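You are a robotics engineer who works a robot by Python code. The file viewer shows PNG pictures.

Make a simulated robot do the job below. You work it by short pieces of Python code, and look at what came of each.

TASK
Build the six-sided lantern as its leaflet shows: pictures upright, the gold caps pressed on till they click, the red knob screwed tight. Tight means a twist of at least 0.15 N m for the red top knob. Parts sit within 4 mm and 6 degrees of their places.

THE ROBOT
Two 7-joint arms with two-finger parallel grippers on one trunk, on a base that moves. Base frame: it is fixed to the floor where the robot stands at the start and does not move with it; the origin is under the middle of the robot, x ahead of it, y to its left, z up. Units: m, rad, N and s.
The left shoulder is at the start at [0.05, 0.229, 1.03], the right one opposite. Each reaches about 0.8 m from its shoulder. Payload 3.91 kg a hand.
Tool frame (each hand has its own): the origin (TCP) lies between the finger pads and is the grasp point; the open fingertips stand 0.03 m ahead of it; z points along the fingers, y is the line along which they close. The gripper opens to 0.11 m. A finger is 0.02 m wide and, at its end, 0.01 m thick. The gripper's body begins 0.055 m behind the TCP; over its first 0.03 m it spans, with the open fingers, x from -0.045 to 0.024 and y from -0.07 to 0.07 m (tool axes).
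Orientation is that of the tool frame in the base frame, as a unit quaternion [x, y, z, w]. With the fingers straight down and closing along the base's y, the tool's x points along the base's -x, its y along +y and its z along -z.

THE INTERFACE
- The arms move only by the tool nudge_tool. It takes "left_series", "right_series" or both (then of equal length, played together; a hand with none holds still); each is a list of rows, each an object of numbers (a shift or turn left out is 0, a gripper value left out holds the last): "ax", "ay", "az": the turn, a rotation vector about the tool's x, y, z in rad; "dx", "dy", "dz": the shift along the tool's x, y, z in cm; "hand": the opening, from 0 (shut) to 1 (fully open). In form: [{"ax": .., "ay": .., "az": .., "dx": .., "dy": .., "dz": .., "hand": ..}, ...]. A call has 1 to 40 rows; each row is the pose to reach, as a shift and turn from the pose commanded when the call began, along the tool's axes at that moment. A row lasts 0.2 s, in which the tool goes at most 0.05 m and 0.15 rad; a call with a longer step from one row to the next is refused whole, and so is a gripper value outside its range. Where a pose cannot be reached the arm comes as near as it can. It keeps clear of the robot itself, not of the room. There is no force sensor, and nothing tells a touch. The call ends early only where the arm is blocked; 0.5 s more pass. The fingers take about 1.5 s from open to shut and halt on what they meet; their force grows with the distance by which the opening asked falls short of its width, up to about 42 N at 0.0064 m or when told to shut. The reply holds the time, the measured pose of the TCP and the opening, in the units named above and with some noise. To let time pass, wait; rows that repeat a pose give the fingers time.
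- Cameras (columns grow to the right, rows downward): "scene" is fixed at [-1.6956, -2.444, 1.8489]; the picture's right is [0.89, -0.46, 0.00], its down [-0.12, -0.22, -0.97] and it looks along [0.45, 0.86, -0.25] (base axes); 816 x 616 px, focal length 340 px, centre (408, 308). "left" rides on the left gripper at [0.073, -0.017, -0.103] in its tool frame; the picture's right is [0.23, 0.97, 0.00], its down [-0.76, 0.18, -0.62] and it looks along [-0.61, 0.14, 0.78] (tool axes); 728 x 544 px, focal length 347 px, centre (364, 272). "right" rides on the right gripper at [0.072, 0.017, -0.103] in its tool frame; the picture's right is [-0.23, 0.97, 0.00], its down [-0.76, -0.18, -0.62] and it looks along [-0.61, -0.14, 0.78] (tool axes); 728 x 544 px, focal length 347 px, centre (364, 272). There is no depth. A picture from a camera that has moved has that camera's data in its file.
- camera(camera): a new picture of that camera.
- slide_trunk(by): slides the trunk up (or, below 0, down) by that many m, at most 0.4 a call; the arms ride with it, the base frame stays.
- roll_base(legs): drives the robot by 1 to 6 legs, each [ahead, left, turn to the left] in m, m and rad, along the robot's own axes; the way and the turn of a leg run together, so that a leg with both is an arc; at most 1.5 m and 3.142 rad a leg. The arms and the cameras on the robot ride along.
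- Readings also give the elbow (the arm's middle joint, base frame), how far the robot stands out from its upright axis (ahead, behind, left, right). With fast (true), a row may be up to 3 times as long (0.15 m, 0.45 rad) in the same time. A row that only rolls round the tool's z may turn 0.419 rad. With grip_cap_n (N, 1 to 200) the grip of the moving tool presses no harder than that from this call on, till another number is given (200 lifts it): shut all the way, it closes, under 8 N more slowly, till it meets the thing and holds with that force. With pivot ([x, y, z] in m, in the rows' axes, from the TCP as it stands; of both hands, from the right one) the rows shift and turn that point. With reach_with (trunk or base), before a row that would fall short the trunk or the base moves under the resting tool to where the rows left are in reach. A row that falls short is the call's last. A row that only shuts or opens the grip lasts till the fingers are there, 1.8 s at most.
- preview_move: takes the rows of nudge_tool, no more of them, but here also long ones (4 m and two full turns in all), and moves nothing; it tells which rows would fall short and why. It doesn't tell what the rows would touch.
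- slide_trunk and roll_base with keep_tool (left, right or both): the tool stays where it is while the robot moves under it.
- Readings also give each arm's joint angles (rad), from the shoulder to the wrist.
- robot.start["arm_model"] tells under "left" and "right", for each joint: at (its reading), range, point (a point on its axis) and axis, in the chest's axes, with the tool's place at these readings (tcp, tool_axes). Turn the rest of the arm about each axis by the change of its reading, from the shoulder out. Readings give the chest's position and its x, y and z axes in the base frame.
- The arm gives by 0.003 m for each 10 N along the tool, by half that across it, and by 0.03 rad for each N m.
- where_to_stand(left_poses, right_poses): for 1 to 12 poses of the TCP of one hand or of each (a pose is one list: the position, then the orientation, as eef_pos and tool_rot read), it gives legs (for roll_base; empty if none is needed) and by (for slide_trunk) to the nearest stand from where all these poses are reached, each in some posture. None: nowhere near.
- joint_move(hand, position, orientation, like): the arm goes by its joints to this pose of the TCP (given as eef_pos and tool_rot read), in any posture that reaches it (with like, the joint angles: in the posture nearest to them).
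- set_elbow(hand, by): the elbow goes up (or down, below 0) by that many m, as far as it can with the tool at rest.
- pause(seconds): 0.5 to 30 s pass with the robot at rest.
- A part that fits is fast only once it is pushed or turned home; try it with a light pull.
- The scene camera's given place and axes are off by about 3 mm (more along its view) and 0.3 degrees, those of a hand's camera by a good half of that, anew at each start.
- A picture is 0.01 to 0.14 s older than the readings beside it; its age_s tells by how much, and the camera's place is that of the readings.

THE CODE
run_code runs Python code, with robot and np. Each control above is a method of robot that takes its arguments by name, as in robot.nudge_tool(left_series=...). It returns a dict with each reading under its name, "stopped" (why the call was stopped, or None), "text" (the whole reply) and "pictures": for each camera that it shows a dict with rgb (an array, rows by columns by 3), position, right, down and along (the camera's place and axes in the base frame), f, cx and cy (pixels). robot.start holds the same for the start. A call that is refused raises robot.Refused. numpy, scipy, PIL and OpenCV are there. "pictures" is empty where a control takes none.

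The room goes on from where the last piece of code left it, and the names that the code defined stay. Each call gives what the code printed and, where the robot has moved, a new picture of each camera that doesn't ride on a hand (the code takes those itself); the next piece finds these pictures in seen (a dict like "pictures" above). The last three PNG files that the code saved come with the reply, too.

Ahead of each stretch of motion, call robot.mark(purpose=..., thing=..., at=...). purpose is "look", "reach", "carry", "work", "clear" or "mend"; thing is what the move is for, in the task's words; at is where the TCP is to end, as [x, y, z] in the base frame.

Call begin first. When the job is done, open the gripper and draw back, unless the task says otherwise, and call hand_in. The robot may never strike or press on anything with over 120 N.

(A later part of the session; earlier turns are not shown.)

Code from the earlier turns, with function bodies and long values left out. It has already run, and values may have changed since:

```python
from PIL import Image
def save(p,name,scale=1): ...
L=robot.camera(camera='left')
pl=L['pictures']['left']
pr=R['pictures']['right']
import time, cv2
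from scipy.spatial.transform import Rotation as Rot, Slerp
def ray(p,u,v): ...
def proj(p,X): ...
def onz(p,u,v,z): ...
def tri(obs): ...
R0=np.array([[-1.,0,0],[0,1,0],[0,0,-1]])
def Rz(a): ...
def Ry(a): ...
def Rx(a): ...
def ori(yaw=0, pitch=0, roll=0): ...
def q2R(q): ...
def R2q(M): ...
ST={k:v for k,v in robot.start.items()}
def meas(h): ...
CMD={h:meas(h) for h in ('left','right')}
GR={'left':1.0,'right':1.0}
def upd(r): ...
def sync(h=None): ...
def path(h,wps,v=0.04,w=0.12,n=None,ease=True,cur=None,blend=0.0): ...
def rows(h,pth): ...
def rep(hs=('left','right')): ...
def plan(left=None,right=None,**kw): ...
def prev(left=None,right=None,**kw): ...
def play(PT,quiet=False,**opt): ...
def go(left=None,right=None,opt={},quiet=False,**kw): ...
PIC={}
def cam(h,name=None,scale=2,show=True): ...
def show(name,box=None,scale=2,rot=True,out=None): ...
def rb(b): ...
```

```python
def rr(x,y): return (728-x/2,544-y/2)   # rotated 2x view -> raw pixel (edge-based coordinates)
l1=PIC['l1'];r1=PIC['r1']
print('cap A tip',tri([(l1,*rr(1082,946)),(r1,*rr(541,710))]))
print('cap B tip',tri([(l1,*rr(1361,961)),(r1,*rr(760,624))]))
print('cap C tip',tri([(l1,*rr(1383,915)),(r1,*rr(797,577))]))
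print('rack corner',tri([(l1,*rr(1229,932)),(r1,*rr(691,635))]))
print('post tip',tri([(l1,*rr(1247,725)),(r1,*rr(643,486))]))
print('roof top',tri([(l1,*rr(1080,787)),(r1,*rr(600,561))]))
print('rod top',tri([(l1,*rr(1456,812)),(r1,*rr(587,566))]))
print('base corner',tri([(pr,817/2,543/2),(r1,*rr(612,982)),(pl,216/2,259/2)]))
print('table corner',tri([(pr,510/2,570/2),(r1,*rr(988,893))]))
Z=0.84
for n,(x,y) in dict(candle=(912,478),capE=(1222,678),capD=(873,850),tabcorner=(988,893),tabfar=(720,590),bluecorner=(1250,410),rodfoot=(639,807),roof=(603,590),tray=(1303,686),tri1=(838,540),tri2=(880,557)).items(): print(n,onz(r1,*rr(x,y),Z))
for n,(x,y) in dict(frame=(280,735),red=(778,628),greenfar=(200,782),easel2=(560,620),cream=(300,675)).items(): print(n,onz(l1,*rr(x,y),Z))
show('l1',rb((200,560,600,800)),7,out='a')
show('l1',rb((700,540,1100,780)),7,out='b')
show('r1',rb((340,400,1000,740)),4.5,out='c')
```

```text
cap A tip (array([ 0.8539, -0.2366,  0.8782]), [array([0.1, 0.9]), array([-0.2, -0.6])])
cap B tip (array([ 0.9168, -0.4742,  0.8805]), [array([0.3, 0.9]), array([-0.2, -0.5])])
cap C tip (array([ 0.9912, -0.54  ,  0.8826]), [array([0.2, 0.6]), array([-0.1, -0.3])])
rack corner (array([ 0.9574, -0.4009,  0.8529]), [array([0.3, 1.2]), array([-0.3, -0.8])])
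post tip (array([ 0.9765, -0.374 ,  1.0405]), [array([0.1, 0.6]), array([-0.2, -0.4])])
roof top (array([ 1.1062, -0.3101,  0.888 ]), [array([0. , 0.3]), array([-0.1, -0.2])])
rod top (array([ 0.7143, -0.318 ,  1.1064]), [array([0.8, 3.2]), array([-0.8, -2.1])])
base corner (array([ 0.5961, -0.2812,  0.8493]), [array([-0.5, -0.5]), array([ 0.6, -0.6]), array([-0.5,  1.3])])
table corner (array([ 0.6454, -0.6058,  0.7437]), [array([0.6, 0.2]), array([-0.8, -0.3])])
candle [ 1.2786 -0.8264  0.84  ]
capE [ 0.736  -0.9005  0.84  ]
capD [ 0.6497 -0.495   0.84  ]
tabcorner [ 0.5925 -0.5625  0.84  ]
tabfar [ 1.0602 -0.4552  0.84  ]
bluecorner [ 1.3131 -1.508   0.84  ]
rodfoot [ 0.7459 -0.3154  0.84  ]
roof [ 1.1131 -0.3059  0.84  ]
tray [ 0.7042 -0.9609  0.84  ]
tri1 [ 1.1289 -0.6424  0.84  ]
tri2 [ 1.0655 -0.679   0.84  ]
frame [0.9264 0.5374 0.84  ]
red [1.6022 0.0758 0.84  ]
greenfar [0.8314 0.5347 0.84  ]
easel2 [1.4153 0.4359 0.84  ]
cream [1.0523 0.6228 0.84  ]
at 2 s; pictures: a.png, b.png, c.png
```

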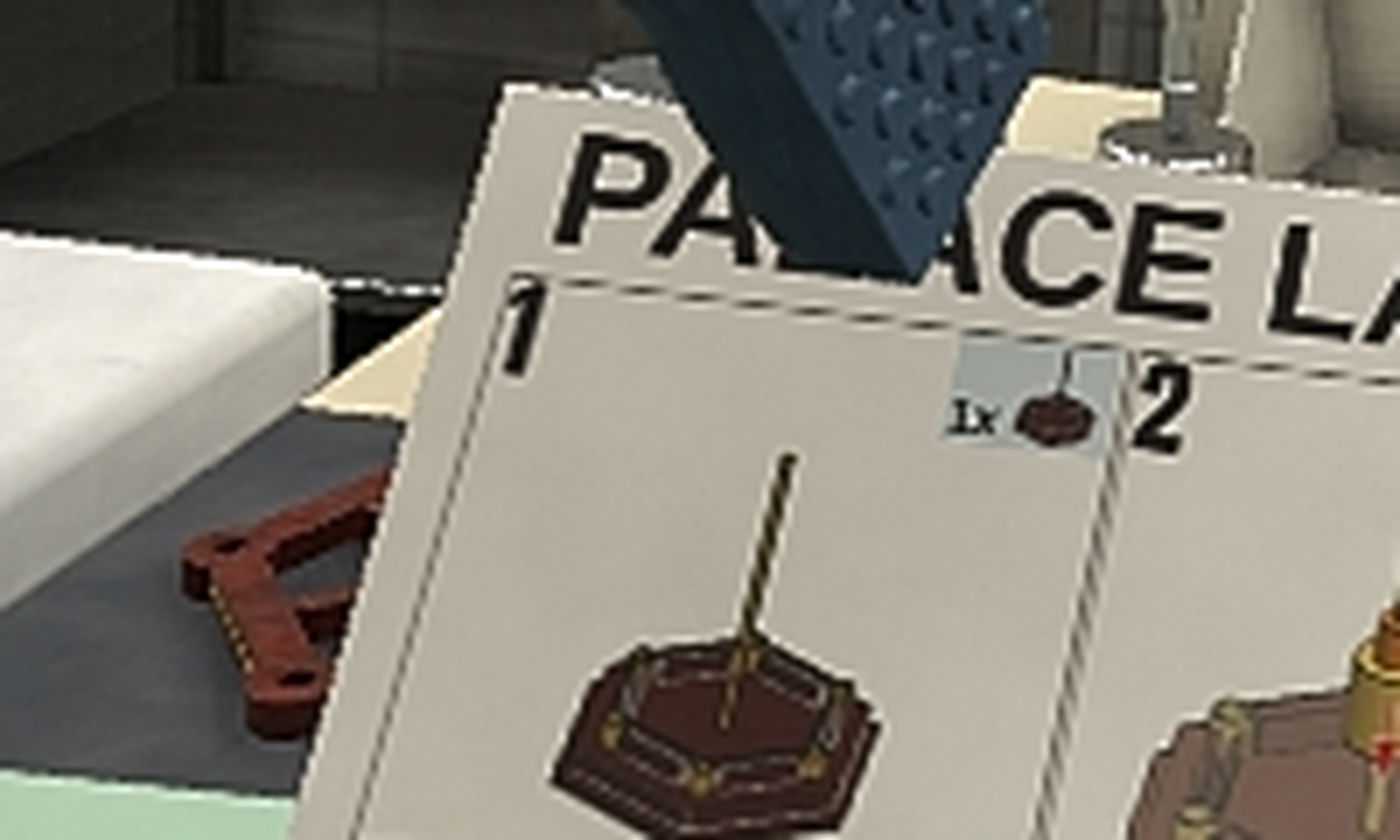

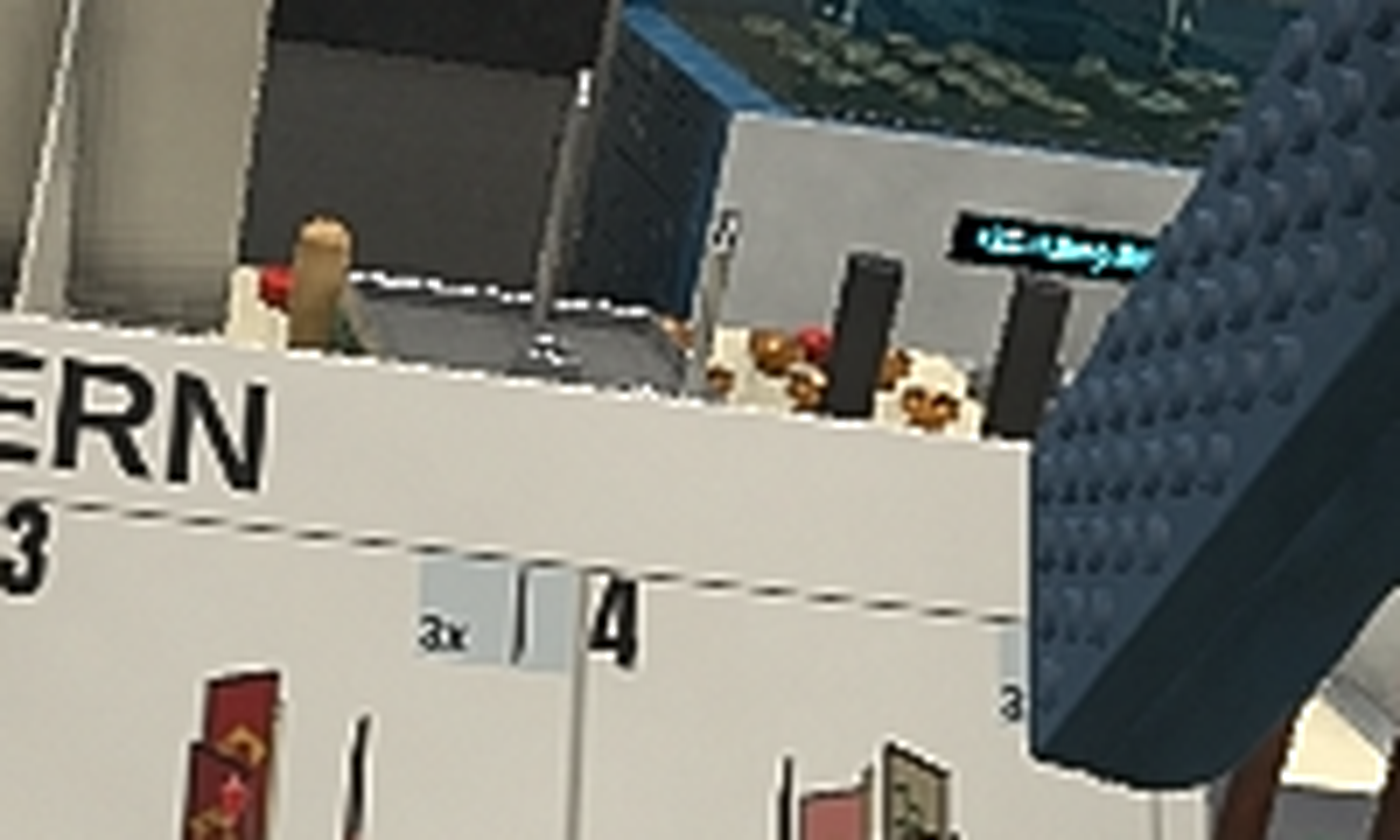

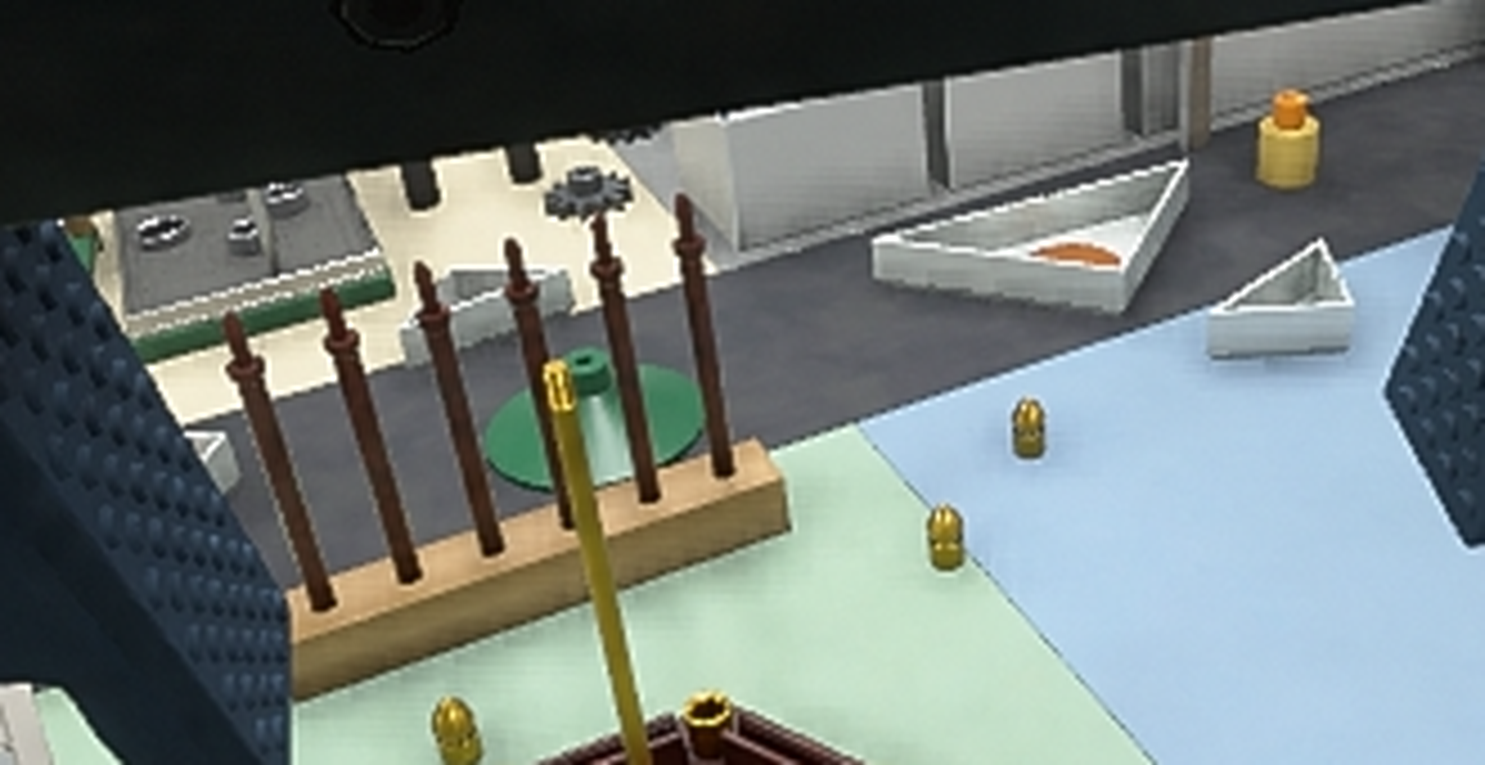

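```python
t0=time.time()
ps=[robot.camera(camera='right') for i in range(12)]
print(time.time()-t0, ps[0]['taken'],ps[0]['text'])
ps=[p['pictures']['right'] for p in ps]
print(np.array([p['position'] for p in ps]).std(0)*1000,np.array([p['along'] for p in ps]).std(0))
print(np.array([p['position'] for p in ps])[:4], ps[0]['position'].tolist())
a=np.array([p['rgb'] for p in ps],float);print('grain',a.std(0).mean())
r=robot.preview_move(right_series=[{'dx':0}]);print(r.keys())
print('legs',onz(pr,262/2,490/2,0),onz(pl,1008/2,75/2,0),onz(r1,*rr(1333,918),0),onz(pr,1203/2,15/2,0))
e1=onz(pl,5,116/2,0.85);e2=onz(pl,720,121/2,0.85);e3=onz(r1,*rr(988,893),0.85);e4=onz(r1,*rr(1450,628),0.85)
print(e1,e2,e3,e4)
for a,b in((e2,e1),(e1,e3),(e3,e4),(e2,e4)): print(np.degrees(np.arctan2(*(b-a)[:2]*[1,-1])))
s=seen['scene']
Image.fromarray(s['rgb']).crop((410,255,560,365)).resize((1500,1100),Image.BICUBIC).save('s.png')
```

```text
6.108616590499878  taken
[0. 0. 0.] [0. 0. 0.]
[[ 0.3137 -0.3432  1.3396]
 [ 0.3137 -0.3432  1.3396]
 [ 0.3137 -0.3432  1.3396]
 [ 0.3137 -0.3432  1.3396]] [0.3137, -0.3432, 1.3396]
grain 5.18255113133563
dict_keys(['stopped', 'text', 'every row is in reach', 'pictures'])
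legs [ 0.8466 -1.4978  0.    ] [0.4093 0.4168 0.    ] [ 0.8485 -1.5086  0.    ] [0.4178 0.4166 0.    ]
[ 0.5419 -0.3673  0.85  ] [0.3769 0.3498 0.85  ] [ 0.587  -0.5581  0.85  ] [ 0.7224 -1.1542  0.85  ]
12.96293416200345
13.283626226629611
12.804248192394777
12.940815509649795
at 2 s; pictures: scene, s.png
```

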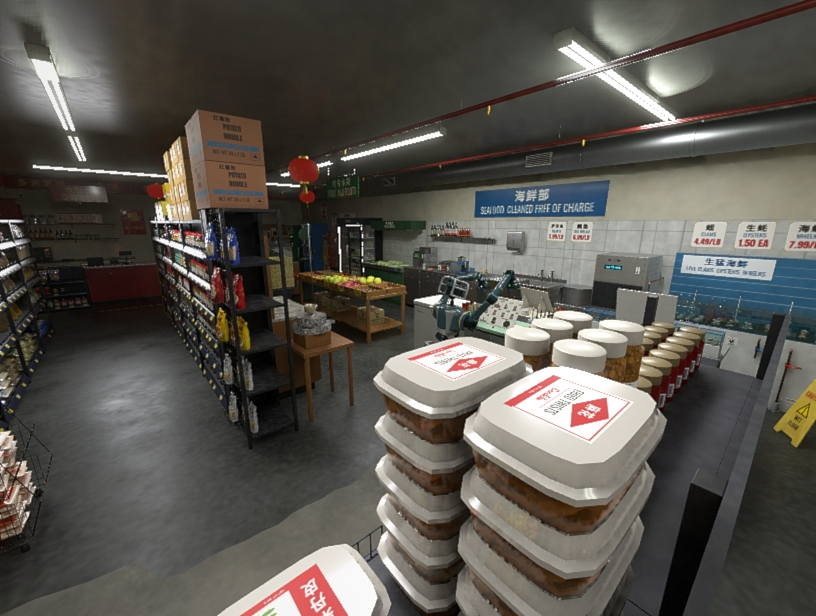

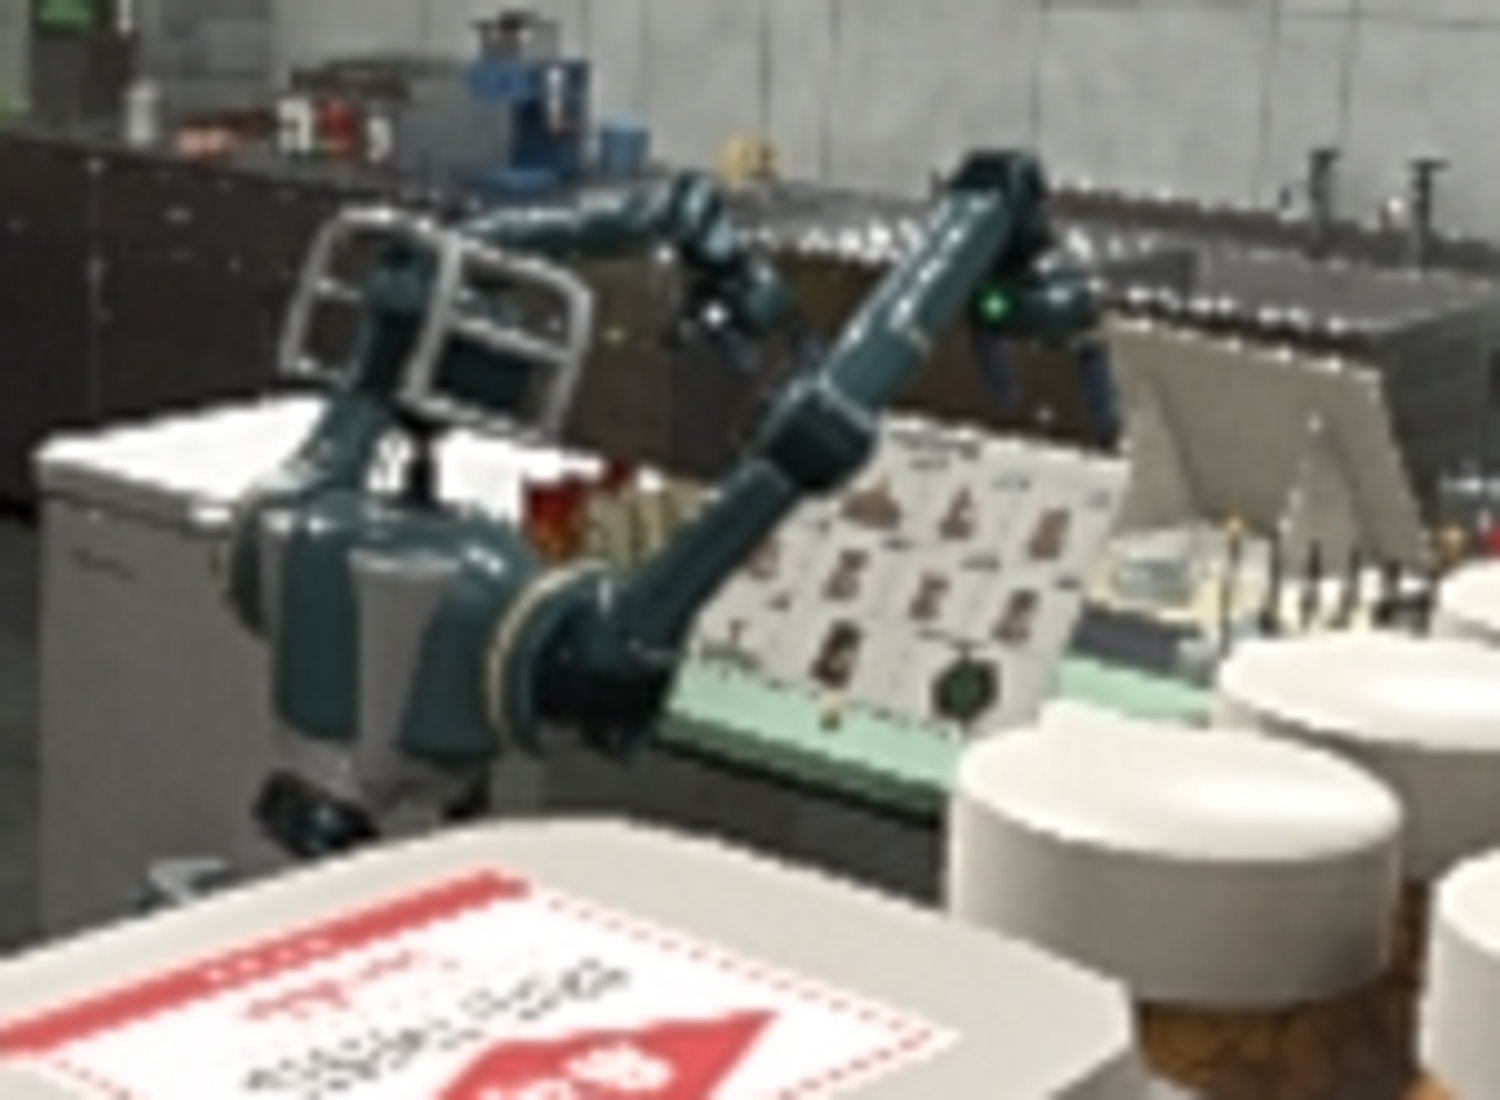

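```python
from PIL import ImageDraw, ImageFont
from scipy.optimize import least_squares
TY=13.0; W=Rz(-TY)     # table coordinates = W @ base coordinates
def toT(p):
    if p.get('T'): return p
    for k in('position','right','down','along'): p[k]=W@np.array(p[k])
    p['T']=True
    return p
def meas(h): return W@np.array(ST[h+'_eef_pos'],float),W@q2R(ST[h+'_tool_rot'])
for h in CMD: CMD[h]=(W@CMD[h][0],W@CMD[h][1])
for n,p in PIC.items():
    toT(p)
    if n in('l0','r0'):
        h='left' if n=='l0' else 'right';p['tcp']=(W@np.array(robot.start[h+'_eef_pos']),W@q2R(robot.start[h+'_tool_rot']))
    else: p['tcp']=(W@p['tcp'][0],W@p['tcp'][1])
    p['hand']='left' if n[0]=='l' else 'right'
def mark(purpose,thing,at): robot.mark(purpose=purpose,thing=thing,at=[round(float(x),4) for x in W.T@np.array(at,float)])
def basepose():
    x,y,a=ST['robot x, y, heading'];p=W@np.array([x,y,0]);return np.array([p[0],p[1],np.degrees(a)-TY])
def cam(h,name,n=6):
    ps=[robot.camera(camera=h)['pictures'][h] for i in range(n)]
    p=ps[-1];p['rgb']=np.clip(np.mean([q['rgb'] for q in ps],0)+.5,0,255).astype(np.uint8)
    toT(p);p['tcp']=meas(h);p['hand']=h;p['base']=basepose();p['open']=ST[h+'_opening'];PIC[name]=p
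    return p
try: FONT=ImageFont.load_default(size=15)
except: FONT=ImageFont.load_default()
def zoom(name,box=None,scale=None,out=None,rot=True,pts=None,lines=None,gamma=1.0,step=None,ret=False):
    """crop (raw pixel box) with raw pixel ticks; pts/lines are 3D"""
    p=PIC[name] if isinstance(name,str) else name
    if box is None: box=(0,0,728,400)
    box=[int(round(b)) for b in box]
    w,hh=box[2]-box[0],box[3]-box[1]
    if scale is None: scale=max(1,min(1300//w,900//hh))if w<600 else 1.75
    a=p['rgb']
    if gamma!=1: a=(255*(a/255.)**gamma).astype(np.uint8)
    im=Image.fromarray(a).crop(box).resize((int(w*scale),int(hh*scale)),Image.BICUBIC)
    if rot: im=im.rotate(180)
    def m(u,v): return ((box[2]-u)*scale,(box[3]-v)*scale) if rot else((u-box[0])*scale,(v-box[1])*scale)
    d=ImageDraw.Draw(im)
    step=step or(5 if scale>=11 else 10 if scale>=5 else 20 if scale>=3 else 50)
    for u in range(-(-box[0]//step)*step,box[2],step):
        x,_=m(u,0);d.line([x,0,x,10],fill=(255,255,0));d.line([x,im.height-10,x,im.height],fill=(255,255,0));d.text((x+2,10),str(u),fill=(255,255,0),font=FONT,stroke_width=1,stroke_fill=0)
    for v in range(-(-box[1]//step)*step,box[3],step):
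        _,y=m(0,v);d.line([0,y,10,y],fill=(255,255,0));d.line([im.width-10,y,im.width,y],fill=(255,255,0));d.text((12,y-8),str(v),fill=(255,255,0),font=FONT,stroke_width=1,stroke_fill=0)
    for Lx in(lines or []):
        col=(0,255,255)
        if isinstance(Lx,tuple): Lx,col=Lx
        uv=proj(p,np.array(Lx));d.line([m(*q) for q in uv],fill=col,width=1)
    for X in(pts if pts is not None else []):
        x,y=m(*(proj(p,np.array(X)) if len(X)==3 else X));d.line([x-5,y,x+5,y],fill=(255,0,255));d.line([x,y-5,x,y+5],fill=(255,0,255))
    if ret: return im
    im.save((out or 'z')+'.png')
def tile(ims,out,cols=None):
    cols=cols or len(ims);rows_=-(-len(ims)//cols);w=max(i.width for i in ims);h=max(i.height for i in ims)
    S=Image.new('RGB',(w*cols+4*(cols-1),h*rows_+4*(rows_-1)),(255,255,255))
    for k,i in enumerate(ims): S.paste(i,((k%cols)*(w+4),(k//cols)*(h+4)))
    S.save(out+'.png')
cam('left','l1',10);cam('right','r1',10)
# arm model
AM=robot.start['arm_model']
def fk(h,q,full=False):
    m=AM[h];Rm=np.eye(3);t=np.zeros(3);pts=[];axs=[]
    for i in range(7):
        a=np.array(m['axis'][i]);a=a/np.linalg.norm(a);c=np.array(m['point'][i])
        pts.append(Rm@c+t);axs.append(Rm@a)
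        Ri=cv2.Rodrigues(a*(q[i]-m['at'][i]))[0]
        t=Rm@(c-Ri@c)+t;Rm=Rm@Ri
    p=Rm@np.array(m['tcp'])+t;M=Rm@np.array(m['tool_axes']).T
    return (p,M,np.array(pts),np.array(axs)) if full else (p,M)
def chest(): return W@np.array(ST['chest position']),W@np.array(ST['chest axes']).T
for h in('left','right'):
    p,M=fk(h,ST[h+'_joint angles']);c,C=chest();print(C@p+c-meas(h)[0],Rot.from_matrix(C@M@meas(h)[1].T).as_rotvec())
print(ST['text'])
sc=toT(dict(seen['scene']))
for z in(0.85,0.9,0.95):print('freezer',onz(sc,413.5,300.5,z),onz(sc,442,295,z),onz(sc,432,306,z))
l1=PIC['l1'];r1=PIC['r1']
print(onz(l1,*rr(290,637),0.9),onz(l1,*rr(30,790),0.9),onz(pl,1250/2,740/2,.9))
zoom('l0',(540,120,728,360),out='a');zoom('l1',(600,0,728,190),out='b')
zoom('r1',(330,45,490,205),out='c',gamma=0.7)
```

```text
[ 0.0009  0.0003 -0.0002] [ 0.0012  0.0006 -0.0003]
[-0.0004  0.0002  0.0001] [-0.0004 -0.0038  0.001 ]
t: 1.9
left_eef_pos: [0.46, 0.0301, 1.2216]
left_tool_rot: [0.0, 0.939, 0.001, 0.343]
left_opening: 0.1096
left_joint angles: [2.503, 0.279, -1.667, 1.435, -1.346, 1.573, -1.998]
left_elbow: [0.2334, 0.2963, 1.2729]
right_eef_pos: [0.4197, -0.3604, 1.2705]
right_tool_rot: [0.002, 0.982, -0.002, 0.19]
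right_opening: 0.11
right_joint angles: [-0.204, 2.438, 0.778, 1.183, -0.92, 1.796, -2.88]
right_elbow: [0.1159, -0.4176, 1.2669]
left joints allow a turn about the tool's z of: [0.873, -5.236]
right joints allow a turn about the tool's z of: [5.934, -0.175]
trunk travel left (down, up): [-0.25, 0.253]
robot x, y, heading: [0.0008, 0.0005, 0.0]
stands out: [0.487, 0.295, 0.357, 0.491]
chest position: [0.0005, 0.0001, 1.0294]
chest axes: [[1.0, 0.0, 0.0001], [0.0, 1.0, 0.0002], [-0.0001, -0.0002, 1.0]]
freezer [0.6526 1.2092 0.85  ] [1.1787 1.2032 0.85  ] [0.6272 0.8424 0.85  ]
freezer [0.5097 1.0486 0.9   ] [1.0094 1.0429 0.9   ] [0.4856 0.7002 0.9   ]
freezer [0.3668 0.888  0.95  ] [0.8402 0.8826 0.95  ] [0.344  0.5579 0.95  ]
[1.1395 0.3689 0.9   ] [0.8142 0.3753 0.9   ] [0.9031 0.3443 0.9   ]
at 2 s; pictures: a.png, b.png, c.png
```

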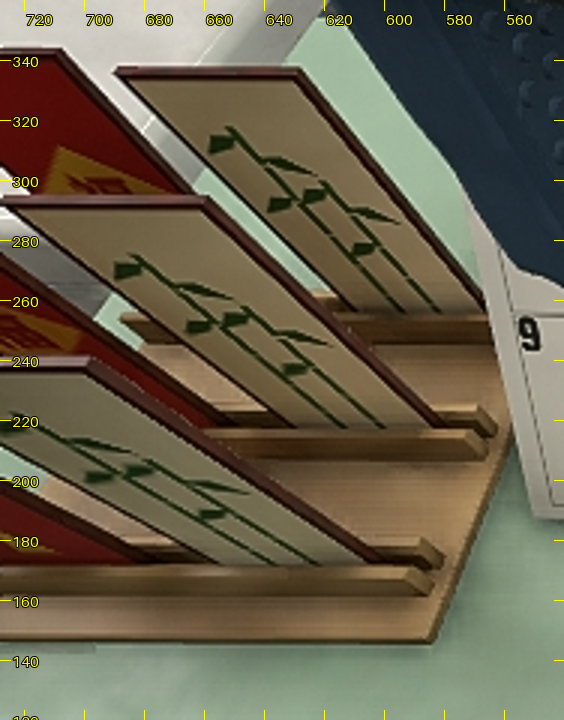

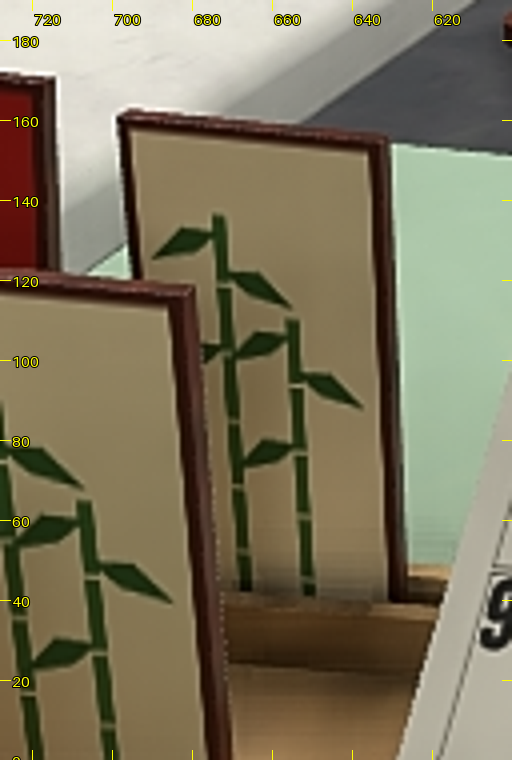

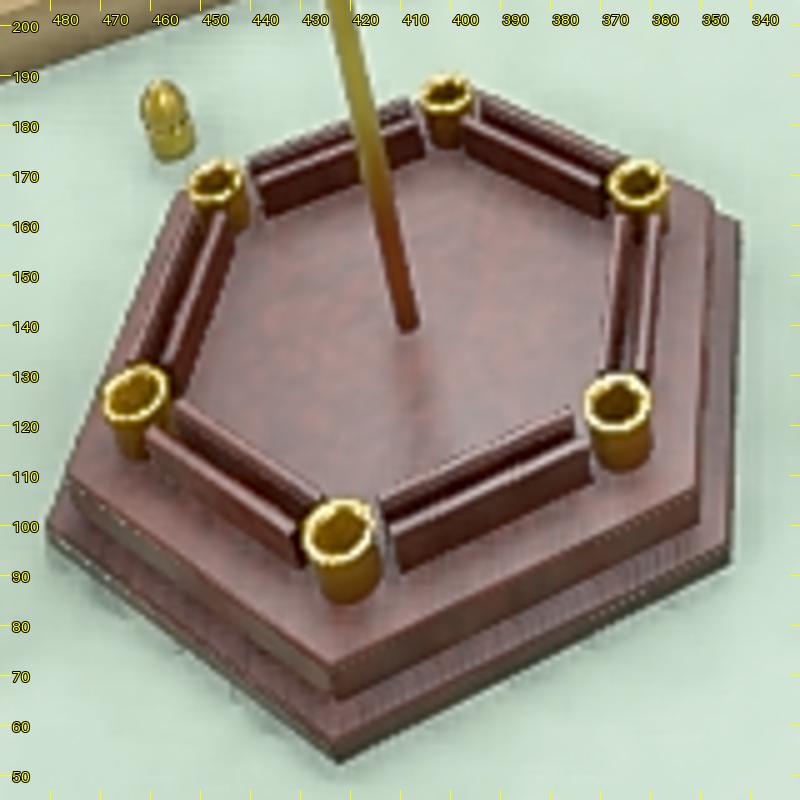

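```python
tile([zoom('l0',(0,120,130,280),5,ret=True,gamma=.7),zoom('l1',(0,0,190,160),5,ret=True,gamma=.7)],'a')
zoom('r0',(330,260,480,335),8,out='b',gamma=.7)
for a,b,n in(((628.5,337),(631,156),'far bamboo top right'),((689,337),(698.5,162),'far bamboo top left'),((659,294),(679.5,118.5),'mid bamboo top right'),((708,343.5),(714.5,171),'far red top right')):
    print(n,tri([(PIC['l0'],*a),(PIC['l1'],*b)]))
for n,uv in dict(rackcorner=(584,146.5)).items(): print(n,onz(PIC['l0'],*uv,0.855))
```

```text
far bamboo top right (array([0.6747, 0.1673, 1.0211]), [array([-1.4, -1.3]), array([0.6, 1.5])])
far bamboo top left (array([0.681 , 0.239 , 1.0159]), [array([-1.3, -1.1]), array([0.5, 1.2])])
mid bamboo top right (array([0.6139, 0.1672, 1.0211]), [array([-1.5, -1.2]), array([0.6, 1.6])])
far red top right (array([0.6853, 0.258 , 1.0215]), [array([-1.1, -0.9]), array([0.4, 1. ])])
rackcorner [0.5325 0.1476 0.855 ]
at 2 s; pictures: a.png, b.png
```

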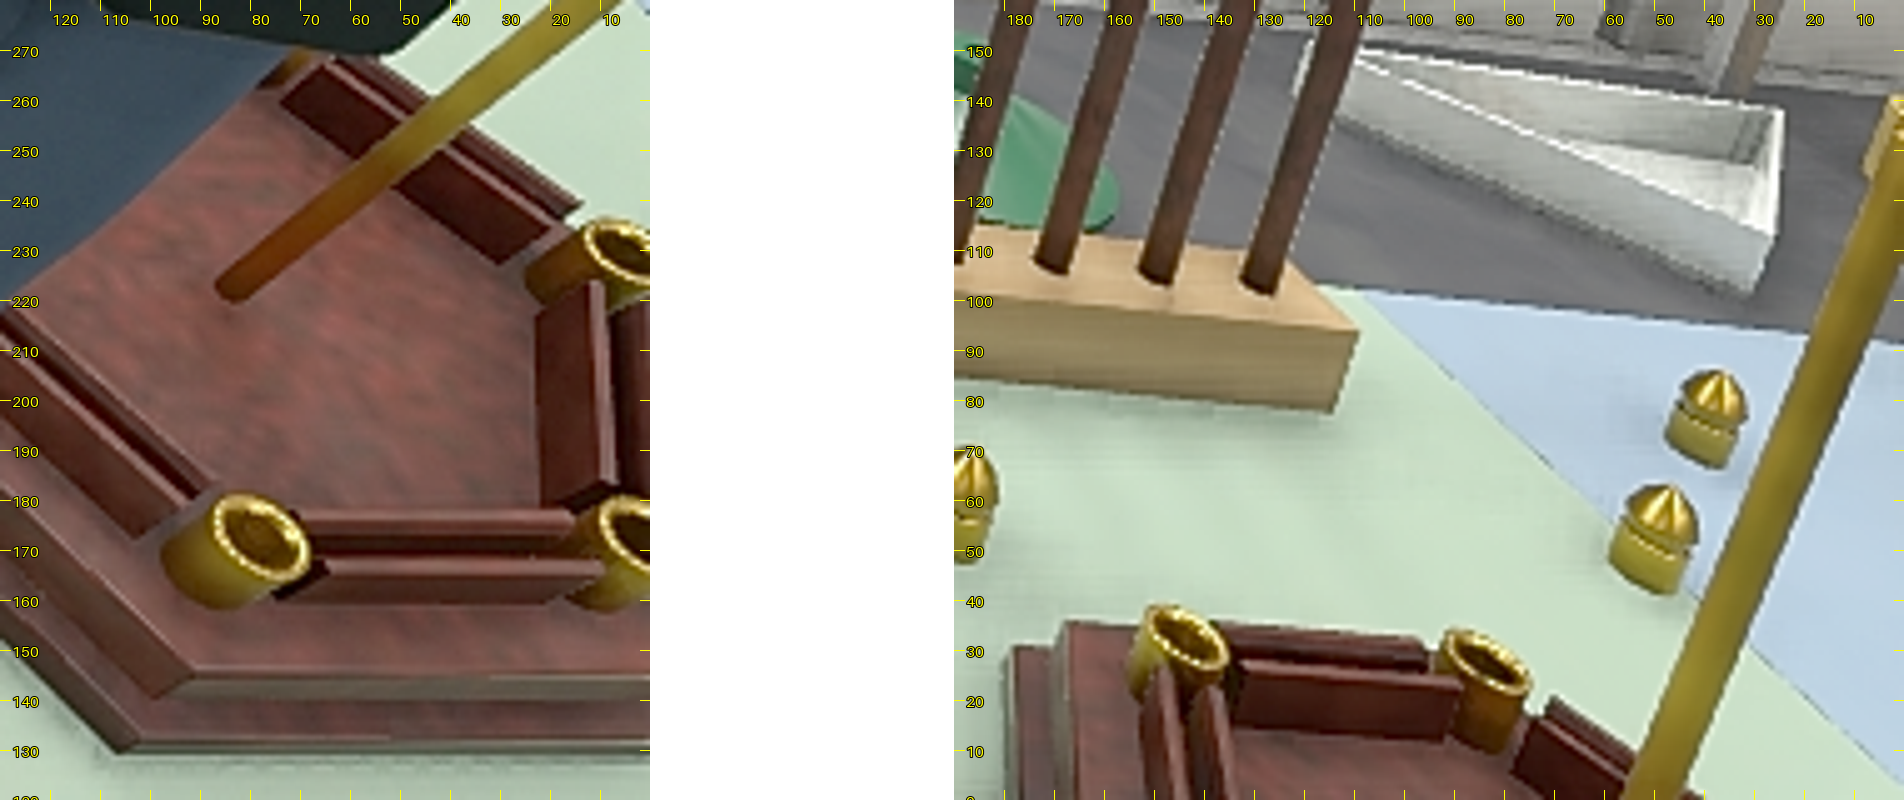

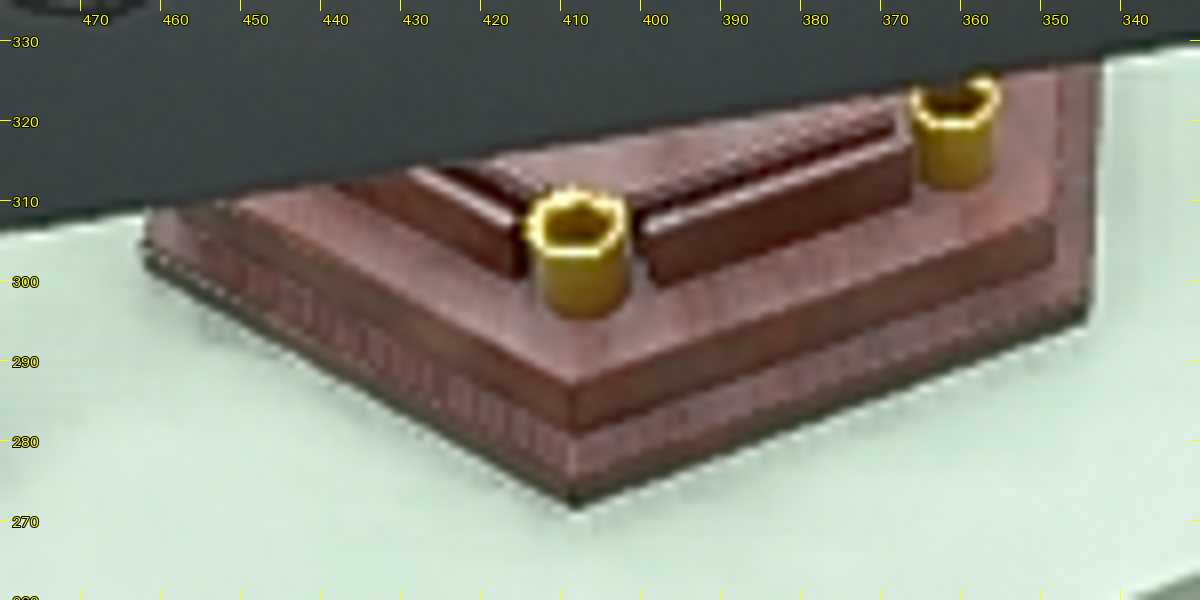

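```python
CAL={'left':np.zeros(6),'right':np.zeros(6)}   # camera mount correction in camera axes (shift m, rotvec rad)
def corr(p,c=None,extra=None):
    c=CAL[p['hand']] if c is None else c
    if extra is not None: c=c+extra
    M=np.stack([p['right'],p['down'],p['along']],1);U,_,Vt=np.linalg.svd(M);M=U@Vt
    M2=M@cv2.Rodrigues(np.array(c[3:],float))[0]
    q=dict(p);q['position']=p['position']+M@c[:3];q['right'],q['down'],q['along']=M2.T
    return q
def P(n): return corr(PIC[n])
def pol(c,r,a,z): a=np.radians(a);return np.array([c[0]+r*np.cos(a),c[1]+r*np.sin(a),z])
def bundle(obs,x0,fitcal=True,sig=0.4,picnoise=(0.0003,0.0008),prior=None,verbose=True):
    """obs: (picture, fn(params)->3D, (u,v)[,sigma])"""
    keys=list(x0);names=sorted({o[0] for o in obs})
    def un(x):
        pr_=dict(zip(keys,x[:len(keys)]));k=len(keys)
        cal={'left':x[k:k+6],'right':x[k+6:k+12]} if fitcal else CAL
        ex={n:x[k+12+6*i:k+18+6*i] for i,n in enumerate(names)}
        return pr_,cal,ex
    def res(x,raw=False):
        pr_,cal,ex=un(x);cs={n:corr(PIC[n],cal[PIC[n]['hand']],ex[n]) for n in names};r=[]
        for o in obs:
            e=proj(cs[o[0]],o[1](pr_))-np.array(o[2]);r.append(e if raw else e/(o[3] if len(o)>3 else sig))
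        if raw: return r
        k=len(keys)
        r.append(x[k:k+12]/np.tile([0.0017]*3+[0.003]*3,2))
        r.append(x[k+12:]/np.tile([picnoise[0]]*3+[picnoise[1]]*3,len(names)))
        for kk,(m,s) in(prior or {}).items(): r.append([(pr_[kk]-m)/s])
        return np.concatenate(r)
    x=np.concatenate([[x0[k] for k in keys],CAL['left'],CAL['right'],np.zeros(6*len(names))])
    s=least_squares(res,x,x_scale='jac',loss='soft_l1',f_scale=2.)
    pr_,cal,ex=un(s.x);sd=np.sqrt(np.diag(np.linalg.pinv(s.jac.T@s.jac)))
    if verbose:
        print({k:(round(float(pr_[k]),4),round(float(sd[i]),4)) for i,k in enumerate(keys)})
        k=len(keys)
        if fitcal:
            for j,h in enumerate(('left','right')): print(h,np.round(cal[h]*1000,2),'+-',np.round(sd[k+6*j:k+6*j+6]*1000,2))
        rr_=np.array(res(s.x,True));print('rms',np.sqrt((rr_**2).mean()),'worst',[(obs[i][0],obs[i][2],np.round(rr_[i],1).tolist()) for i in np.argsort(-np.abs(rr_).max(1))[:3]])
    return pr_,cal,ex
def sock(a): return lambda x:pol((x['cu'],x['cv']),x['rs'],a+x['a0'],x['zs'])
def foot(x): return np.array([x['cu'],x['cv'],x['zb']])
def outc(a): return lambda x:pol((x['cu'],x['cv']),x['ro'],a+x['a0'],x['zt'])
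def upc(a): return lambda x:pol((x['cu'],x['cv']),x['ru'],a+x['a0'],x['zb'])
OBS=[('r1',sock(150),(422.2,98.8)),('r1',sock(210),(366.2,124.6)),('r1',sock(270),(362.3,168.7)),('r1',sock(330),(401,186.3)),('r1',sock(30),(447,169)),('r1',sock(90),(463,126.5)),
('r0',sock(150),(408,307.3)),('r0',sock(210),(360.8,322.8)),('l0',sock(150),(78,172)),('l1',sock(30),(144,31.8)),('l1',sock(330),(84,27)),
('r1',foot,(408.7,140.3),.7),('l0',foot,(83.7,222.3),.7),
('r1',outc(150),(422.3,52.8)),('r0',outc(150),(408.2,271.5)),('l0',outc(150),(106,129.7)),('r0',outc(210),(344,295.3)),('r1',outc(210),(344.2,92.5)),('r0',outc(90),(462,302)),('r1',outc(90),(480.8,97.5)),
('r1',upc(150),(423.5,71.5)),('r0',upc(150),(408,287.3)),('l0',upc(150),(90.8,145.6)),('r0',upc(210),(348.3,308.5)),('r1',upc(210),(350.3,107.7)),('l1',upc(30),(167.3,35.8))]
X0=dict(cu=.62,cv=-.46,rs=.08,a0=0,zs=.895,zb=.875,ro=.12,ru=.11,zt=.85)
X,cal,ex=bundle(OBS,X0)
def ik(h,p,M,q0,lim=0.0):
    rg=np.array(AM[h]['range']);q=np.clip(np.array(q0,float),rg[:,0]+lim,rg[:,1]-lim)
    for it in range(80):
        pp,MM,pts,axs=fk(h,q,True)
        e=np.concatenate([p-pp,0.3*cv2.Rodrigues(M@MM.T)[0].ravel()])
        if np.linalg.norm(e)<2e-4: break
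        J=np.concatenate([np.cross(axs,pp-pts),0.3*axs],1).T
        free=np.ones(7,bool)
        for k in range(3):
            Jf=J*free;dq=Jf.T@np.linalg.solve(Jf@Jf.T+1e-4*np.eye(6),e)
            bad=((q<=rg[:,0]+lim+1e-9)&(dq<0))|((q>=rg[:,1]-lim-1e-9)&(dq>0))
            if not bad.any(): break
            free&=~bad
        dq*=min(1,0.3/(np.abs(dq).max()+1e-9));q=np.clip(q+dq,rg[:,0]+lim,rg[:,1]-lim)
    return q,np.linalg.norm(e),pts
def reach(h,stand,p,M,q0=None,lim=0.1):
    C=Rz(stand[2]);c=np.array([stand[0],stand[1],stand[3]])
    q,e,pts=ik(h,C.T@(np.array(p)-c),C.T@M,q0 if q0 is not None else ST[h+'_joint angles'],lim)
    return e<1e-3,np.round(q,2),np.round(C@pts[3]+c,3),round(e,4)
print('candle',onz(PIC['r1'],*rr(912,478),0.85))
print('post tips',[onz(PIC['r1'],*rr(x,y),1.04) for x,y in((443,540),(487,529),(528,517),(568,507),(605,497),(643,486))])
for w in robot.where_to_stand(right_poses=[list(W.T@np.array([1.04,-1.075,0.89]))+list(R2q(W.T@ori(0,55)))]).items(): print(w)
```

```text
{'cu': (0.6242, 0.0022), 'cv': (-0.4734, 0.0024), 'rs': (0.086, 0.0005), 'a0': (-0.3137, 0.1515), 'zs': (0.8916, 0.0025), 'zb': (0.8719, 0.0026), 'ro': (0.1232, 0.0007), 'ru': (0.1125, 0.0007), 'zt': (0.8448, 0.0028)}
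left [ 0.19 -0.07  0.93 -1.26  0.9   1.62] +- [1.57 1.45 1.42 2.59 2.6  2.27]
right [-0.3  -1.41  1.82  1.79 -4.93 -1.72] +- [1.57 1.51 1.26 2.41 2.87 1.98]
rms 0.3193709631892419 worst [('l0', (83.7, 222.3), [-0.1, -1.1]), ('r0', (408, 287.3), [0.9, -0.2]), ('r1', (480.8, 97.5), [-0.6, -0.6])]
candle [ 1.0433 -1.0791  0.85  ]
post tips [array([ 0.8691, -0.3836,  1.04  ]), array([ 0.8674, -0.4242,  1.04  ]), array([ 0.8697, -0.4642,  1.04  ]), array([ 0.8682, -0.5041,  1.04  ]), array([ 0.8685, -0.5428,  1.04  ]), array([ 0.8704, -0.5848,  1.04  ])]
('stopped', None)
('text', 'legs: [[0.45, -0.75, 0.0], [0.0, 0.0, 0.524]]\nby: 0.0')
('legs', [[0.45, -0.75, 0.0], [0.0, 0.0, 0.524]])
('by', 0.0)
('pictures', {})
at 2 s; pictures: scene
```

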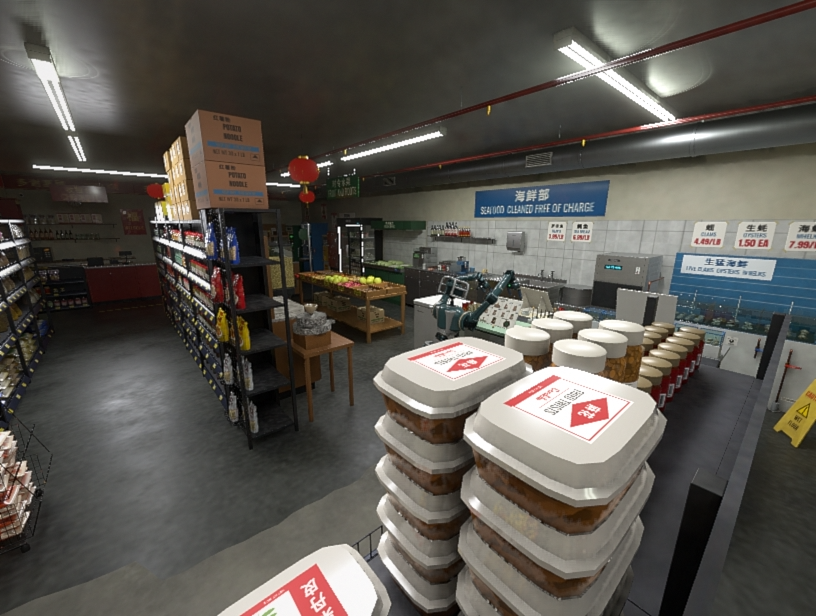

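```python
def pose7(p,M): return [float(x) for x in list(W.T@np.array(p))+list(R2q(W.T@M))]
def wts(left=None,right=None):
    kw={}
    if left: kw['left_poses']=[pose7(*x) for x in left]
    if right: kw['right_poses']=[pose7(*x) for x in right]
    r=robot.where_to_stand(**kw)
    if r.get('legs') is None: return r['text']
    b=basepose();p=b[:2].copy();a=np.radians(b[2])
    for l in r['legs']:
        p=p+Rz(np.degrees(a))[:2,:2]@np.array(l[:2]);a+=l[2]
    return np.round([p[0],p[1],np.degrees(a)],3),r['by'],r['legs']
for u in(0.9,1.0,1.1,1.15,1.2,1.25):
    print(u,wts(right=[([u,-1.075,0.89],ori(0,55))]))
for u in(0.8,0.85,0.9,0.95):
    print(u,'both',wts(right=[([u,-0.9,0.95],ori(0,0))],left=[([u,-0.45,0.95],ori(0,0))]))
```

```text
0.9 (array([  0.288,  -0.759, -13.   ]), 0.0, [[0.45, -0.675, 0.0]])
1.0 (array([ 0.304, -0.686,  2.011]), 0.0, [[0.45, -0.6, 0.0], [0.0, 0.0, 0.262]])
1.1 (array([ 0.237, -0.978, 46.989]), 0.0, [[0.45, -0.9, 0.0], [0.0, 0.0, 1.047]])
1.15 (array([ 0.237, -0.978, 77.012]), 0.0, [[0.45, -0.9, 0.0], [0.0, 0.0, 1.571]])
1.2 (array([ 0.259, -1.214, 77.012]), -0.1, [[0.525, -1.125, 0.0], [0.0, 0.0, 1.571]])
1.25 legs: None
by: None
0.8 both (array([ 0.304, -0.686,  2.011]), 0.0, [[0.45, -0.6, 0.0], [0.0, 0.0, 0.262]])
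0.85 both (array([ 0.304, -0.686,  2.011]), 0.1, [[0.45, -0.6, 0.0], [0.0, 0.0, 0.262]])
0.9 both (array([ 0.304, -0.686,  2.011]), 0.1, [[0.45, -0.6, 0.0], [0.0, 0.0, 0.262]])
0.95 both legs: None
by: None
at 2 s; pictures: scene
```

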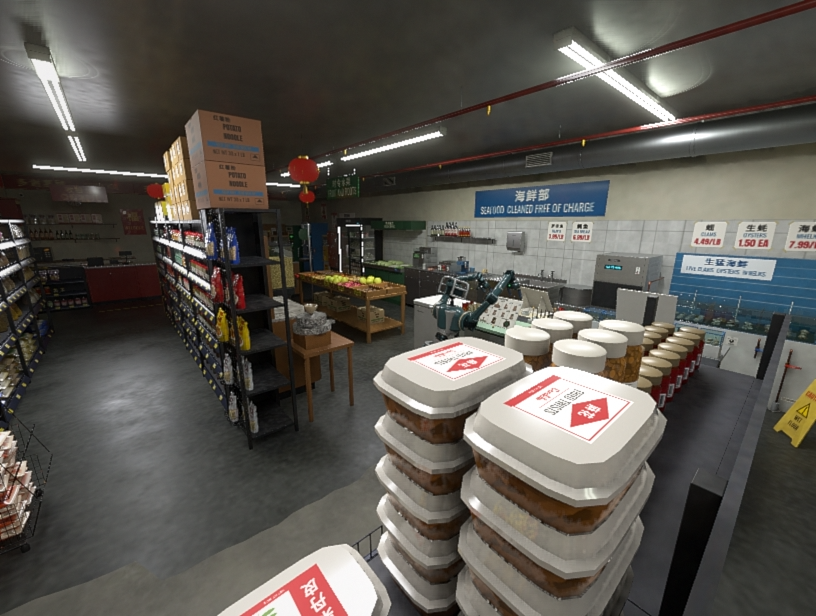

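```python
def simpath(h,stand,start,wps,q0,lim=0.05,verbose=True):
    C=Rz(stand[2]);c=np.array([stand[0],stand[1],stand[3]]);q=np.array(q0)
    pt=path(h,wps,cur=start,ease=False);worst=0;elb=[]
    for p,M,g in pt:
        q,e,pts=ik(h,C.T@(p-c),C.T@M,q,lim);worst=max(worst,e);elb.append(C@pts[3]+c)
    if verbose: print('worst',round(worst,4),'q',np.round(q,2),'elbow',np.round(elb[-1],3),'min elbow z',round(min(e[2] for e in elb),3))
    return q,(pt[-1][0],pt[-1][1])
stand=(0.24,-0.80,25,1.17)
q=ST['right_joint angles'];p,M=fk('right',q);cur=(Rz(stand[2])@p+[stand[0],stand[1],stand[3]],Rz(stand[2])@M);print(cur[0])
for wps in([([0.88,-1.06,1.15],ori(-8,50,90)),([0.94,-1.06,1.0],ori(-8,62,179))],[([1.043,-1.079,0.885],ori(-8,62,180))],[([0.95,-1.0,1.1],ori(0,62,180)),([0.624,-0.473,1.16],ori(60,62,180))],[([0.624,-0.473,0.91],ori(60,62,180))]):
    q,cur=simpath('right',stand,cur,wps,q)
def legto(u,v,hd,frm=None):
    b=basepose() if frm is None else np.array(frm);d=Rz(-b[2])[:2,:2]@(np.array([u,v])-b[:2]);th=np.radians(hd-b[2])
    if abs(th)>1e-4:
        V=np.array([[np.sin(th),np.cos(th)-1],[1-np.cos(th),np.sin(th)]])/th;d=np.linalg.solve(V,d)
    return [float(d[0]),float(d[1]),float(th)]
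print(legto(*stand[:3]))
```

```text
[ 0.7719 -0.9496  1.4112]
worst 0.0 q [-0.82  1.82  0.43  1.83 -2.79  0.87  1.73] elbow [ 0.576 -1.225  1.215] min elbow z 1.198
worst 0.0687 q [-1.1   2.27  0.2   1.32 -2.81  0.51  2.3 ] elbow [ 0.667 -1.069  1.261] min elbow z 1.202
worst 0.1263 q [-1.1   2.52  1.37  2.14 -2.26  0.71  1.32] elbow [ 0.666 -1.037  1.285] min elbow z 1.233
worst 0.2083 q [-1.1   2.52  0.88  2.22 -2.81  0.52  1.77] elbow [ 0.669 -1.039  1.276] min elbow z 1.276
[0.15700506462477784, -0.8361575514338477, 0.6632251157578453]
at 2 s; pictures: none, as the robot has not moved
```

```python
def margin(h,q):
    rg=np.array(AM[h]['range']);return np.minimum(q-rg[:,0],rg[:,1]-q)
def ikopt(h,p,M,q0,steps=6,wq=None):
    """IK with null-space climb toward the joints' middles"""
    rg=np.array(AM[h]['range']);q,e,pts=ik(h,p,M,q0,0.02)
    for k in range(steps):
        if e>1e-3: break
        pp,MM,pts,axs=fk(h,q,True);J=np.concatenate([np.cross(axs,pp-pts),0.3*axs],1).T
        n=np.linalg.svd(J)[2][-1]
        g=1/(q-rg[:,0]+.05)**2-1/(rg[:,1]-q+.05)**2
        s=np.clip(0.08*(g@n),-.08,.08)
        q2,e2,pts2=ik(h,p,M,q+s*n,0.02)
        if e2<1e-3: q,e,pts=q2,e2,pts2
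    return q,e,pts
def sols(h,stand,p,M,n=60,top=8,seed=0,steps=20):
    C=Rz(stand[2]);c=np.array([stand[0],stand[1],stand[3]]);rg=np.array(AM[h]['range']);rs=np.random.RandomState(seed);out=[]
    for i in range(n):
        q,e,pts=ikopt(h,C.T@(np.array(p)-c),C.T@M,rs.uniform(rg[:,0],rg[:,1]),steps)
        if e<1e-3 and all(np.abs(q-o[1]).max()>0.5 for o in out): out.append((margin(h,q).min(),q,C@pts[3]+c))
    out.sort(key=lambda o:-o[0])
    for o in out[:top]: print('  m %.2f'%o[0],np.round(o[1],2),'elbow',np.round(o[2],3))
    return out
for nm,p,M in(('candle',[1.043,-1.079,0.885],ori(-8,62,180)),('overrod',[0.624,-0.473,1.16],ori(60,62,180)),('down',[0.624,-0.473,0.91],ori(60,62,180)),('topdown',[0.624,-0.473,1.05],ori(60,0,0))):
    print(nm);sols('right',stand,p,M,n=40)
```

```text
candle
  m 1.01 [ 0.67  0.98 -0.75  1.13  0.19 -0.61 -1.99] elbow [ 0.602 -1.16   1.035]
  m 0.38 [ 1.05 -0.02  1.44  1.13 -0.18 -0.63  2.11] elbow [ 0.633 -0.885  1.018]
overrod
  m 0.57 [ 1.78  0.17 -1.52  1.81  0.79 -1.12 -1.88] elbow [ 0.67  -0.889  1.234]
  m 0.54 [ 1.85  0.17 -1.59  1.81 -2.33  1.07  1.32] elbow [ 0.666 -0.892  1.255]
  m 0.37 [ 2.46 -0.03 -2.19  1.81  0.91 -0.55 -1.22] elbow [ 0.555 -0.876  1.403]
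down
  m 0.57 [ 1.02  0.17 -1.54  1.69  0.05 -0.99 -1.93] elbow [ 0.635 -0.904  1.009]
topdown
  m 0.13 [ 1.75 -0.27 -1.61  0.85  1.76 -1.62  0.51] elbow [ 0.601 -0.772  1.222]
  m 0.13 [ 1.76 -0.27 -1.64  0.85 -1.35  1.61 -2.63] elbow [ 0.6   -0.772  1.225]
at 2 s; pictures: none, as the robot has not moved
```

```python
mark('reach','candle',[0.77,-0.95,1.41])
def trunk(by,**kw):
    r=upd(robot.slide_trunk(by=by,**kw));sync();print('trunk',r['stopped'],ST['chest position']);return r
def drive(*stands,**kw):
    legs=[];f=None
    for s in stands: legs.append(legto(*s[:3],frm=f));f=s[:3]
    r=upd(robot.roll_base(legs=legs,**kw));sync();print('base',r['stopped'],basepose(),'stands out',ST['stands out'])
    if r['stopped']: print(r['text']);raise RuntimeError('base stopped')
    return r
trunk(0.14)
cam('left','l2',4);cam('right','r2',4)
drive((0.24,-0.80,25))
rep()
cam('left','l3');cam('right','r3')
zoom('l2',out='a');zoom('l3',out='b');zoom('r3',out='c')
```

```text
trunk None [-0.0001, 0.0006, 1.1693]
base None [ 0.2404 -0.8004 24.5287] stands out [0.487, 0.295, 0.356, 0.491]
left pos [ 0.6437 -0.5809  1.3623] err mm [0. 0. 0.] rot err deg [0. 0. 0.] open 0.1096 q [ 2.5   0.28 -1.67  1.43 -1.34  1.57 -2.  ]
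right pos [ 0.7688 -0.9533  1.4104] err mm [0. 0. 0.] rot err deg [0. 0. 0.] open 0.11 q [-0.21  2.44  0.78  1.18 -0.92  1.8  -2.88]
at 12 s; pictures: scene, a.png, b.png, c.png
```

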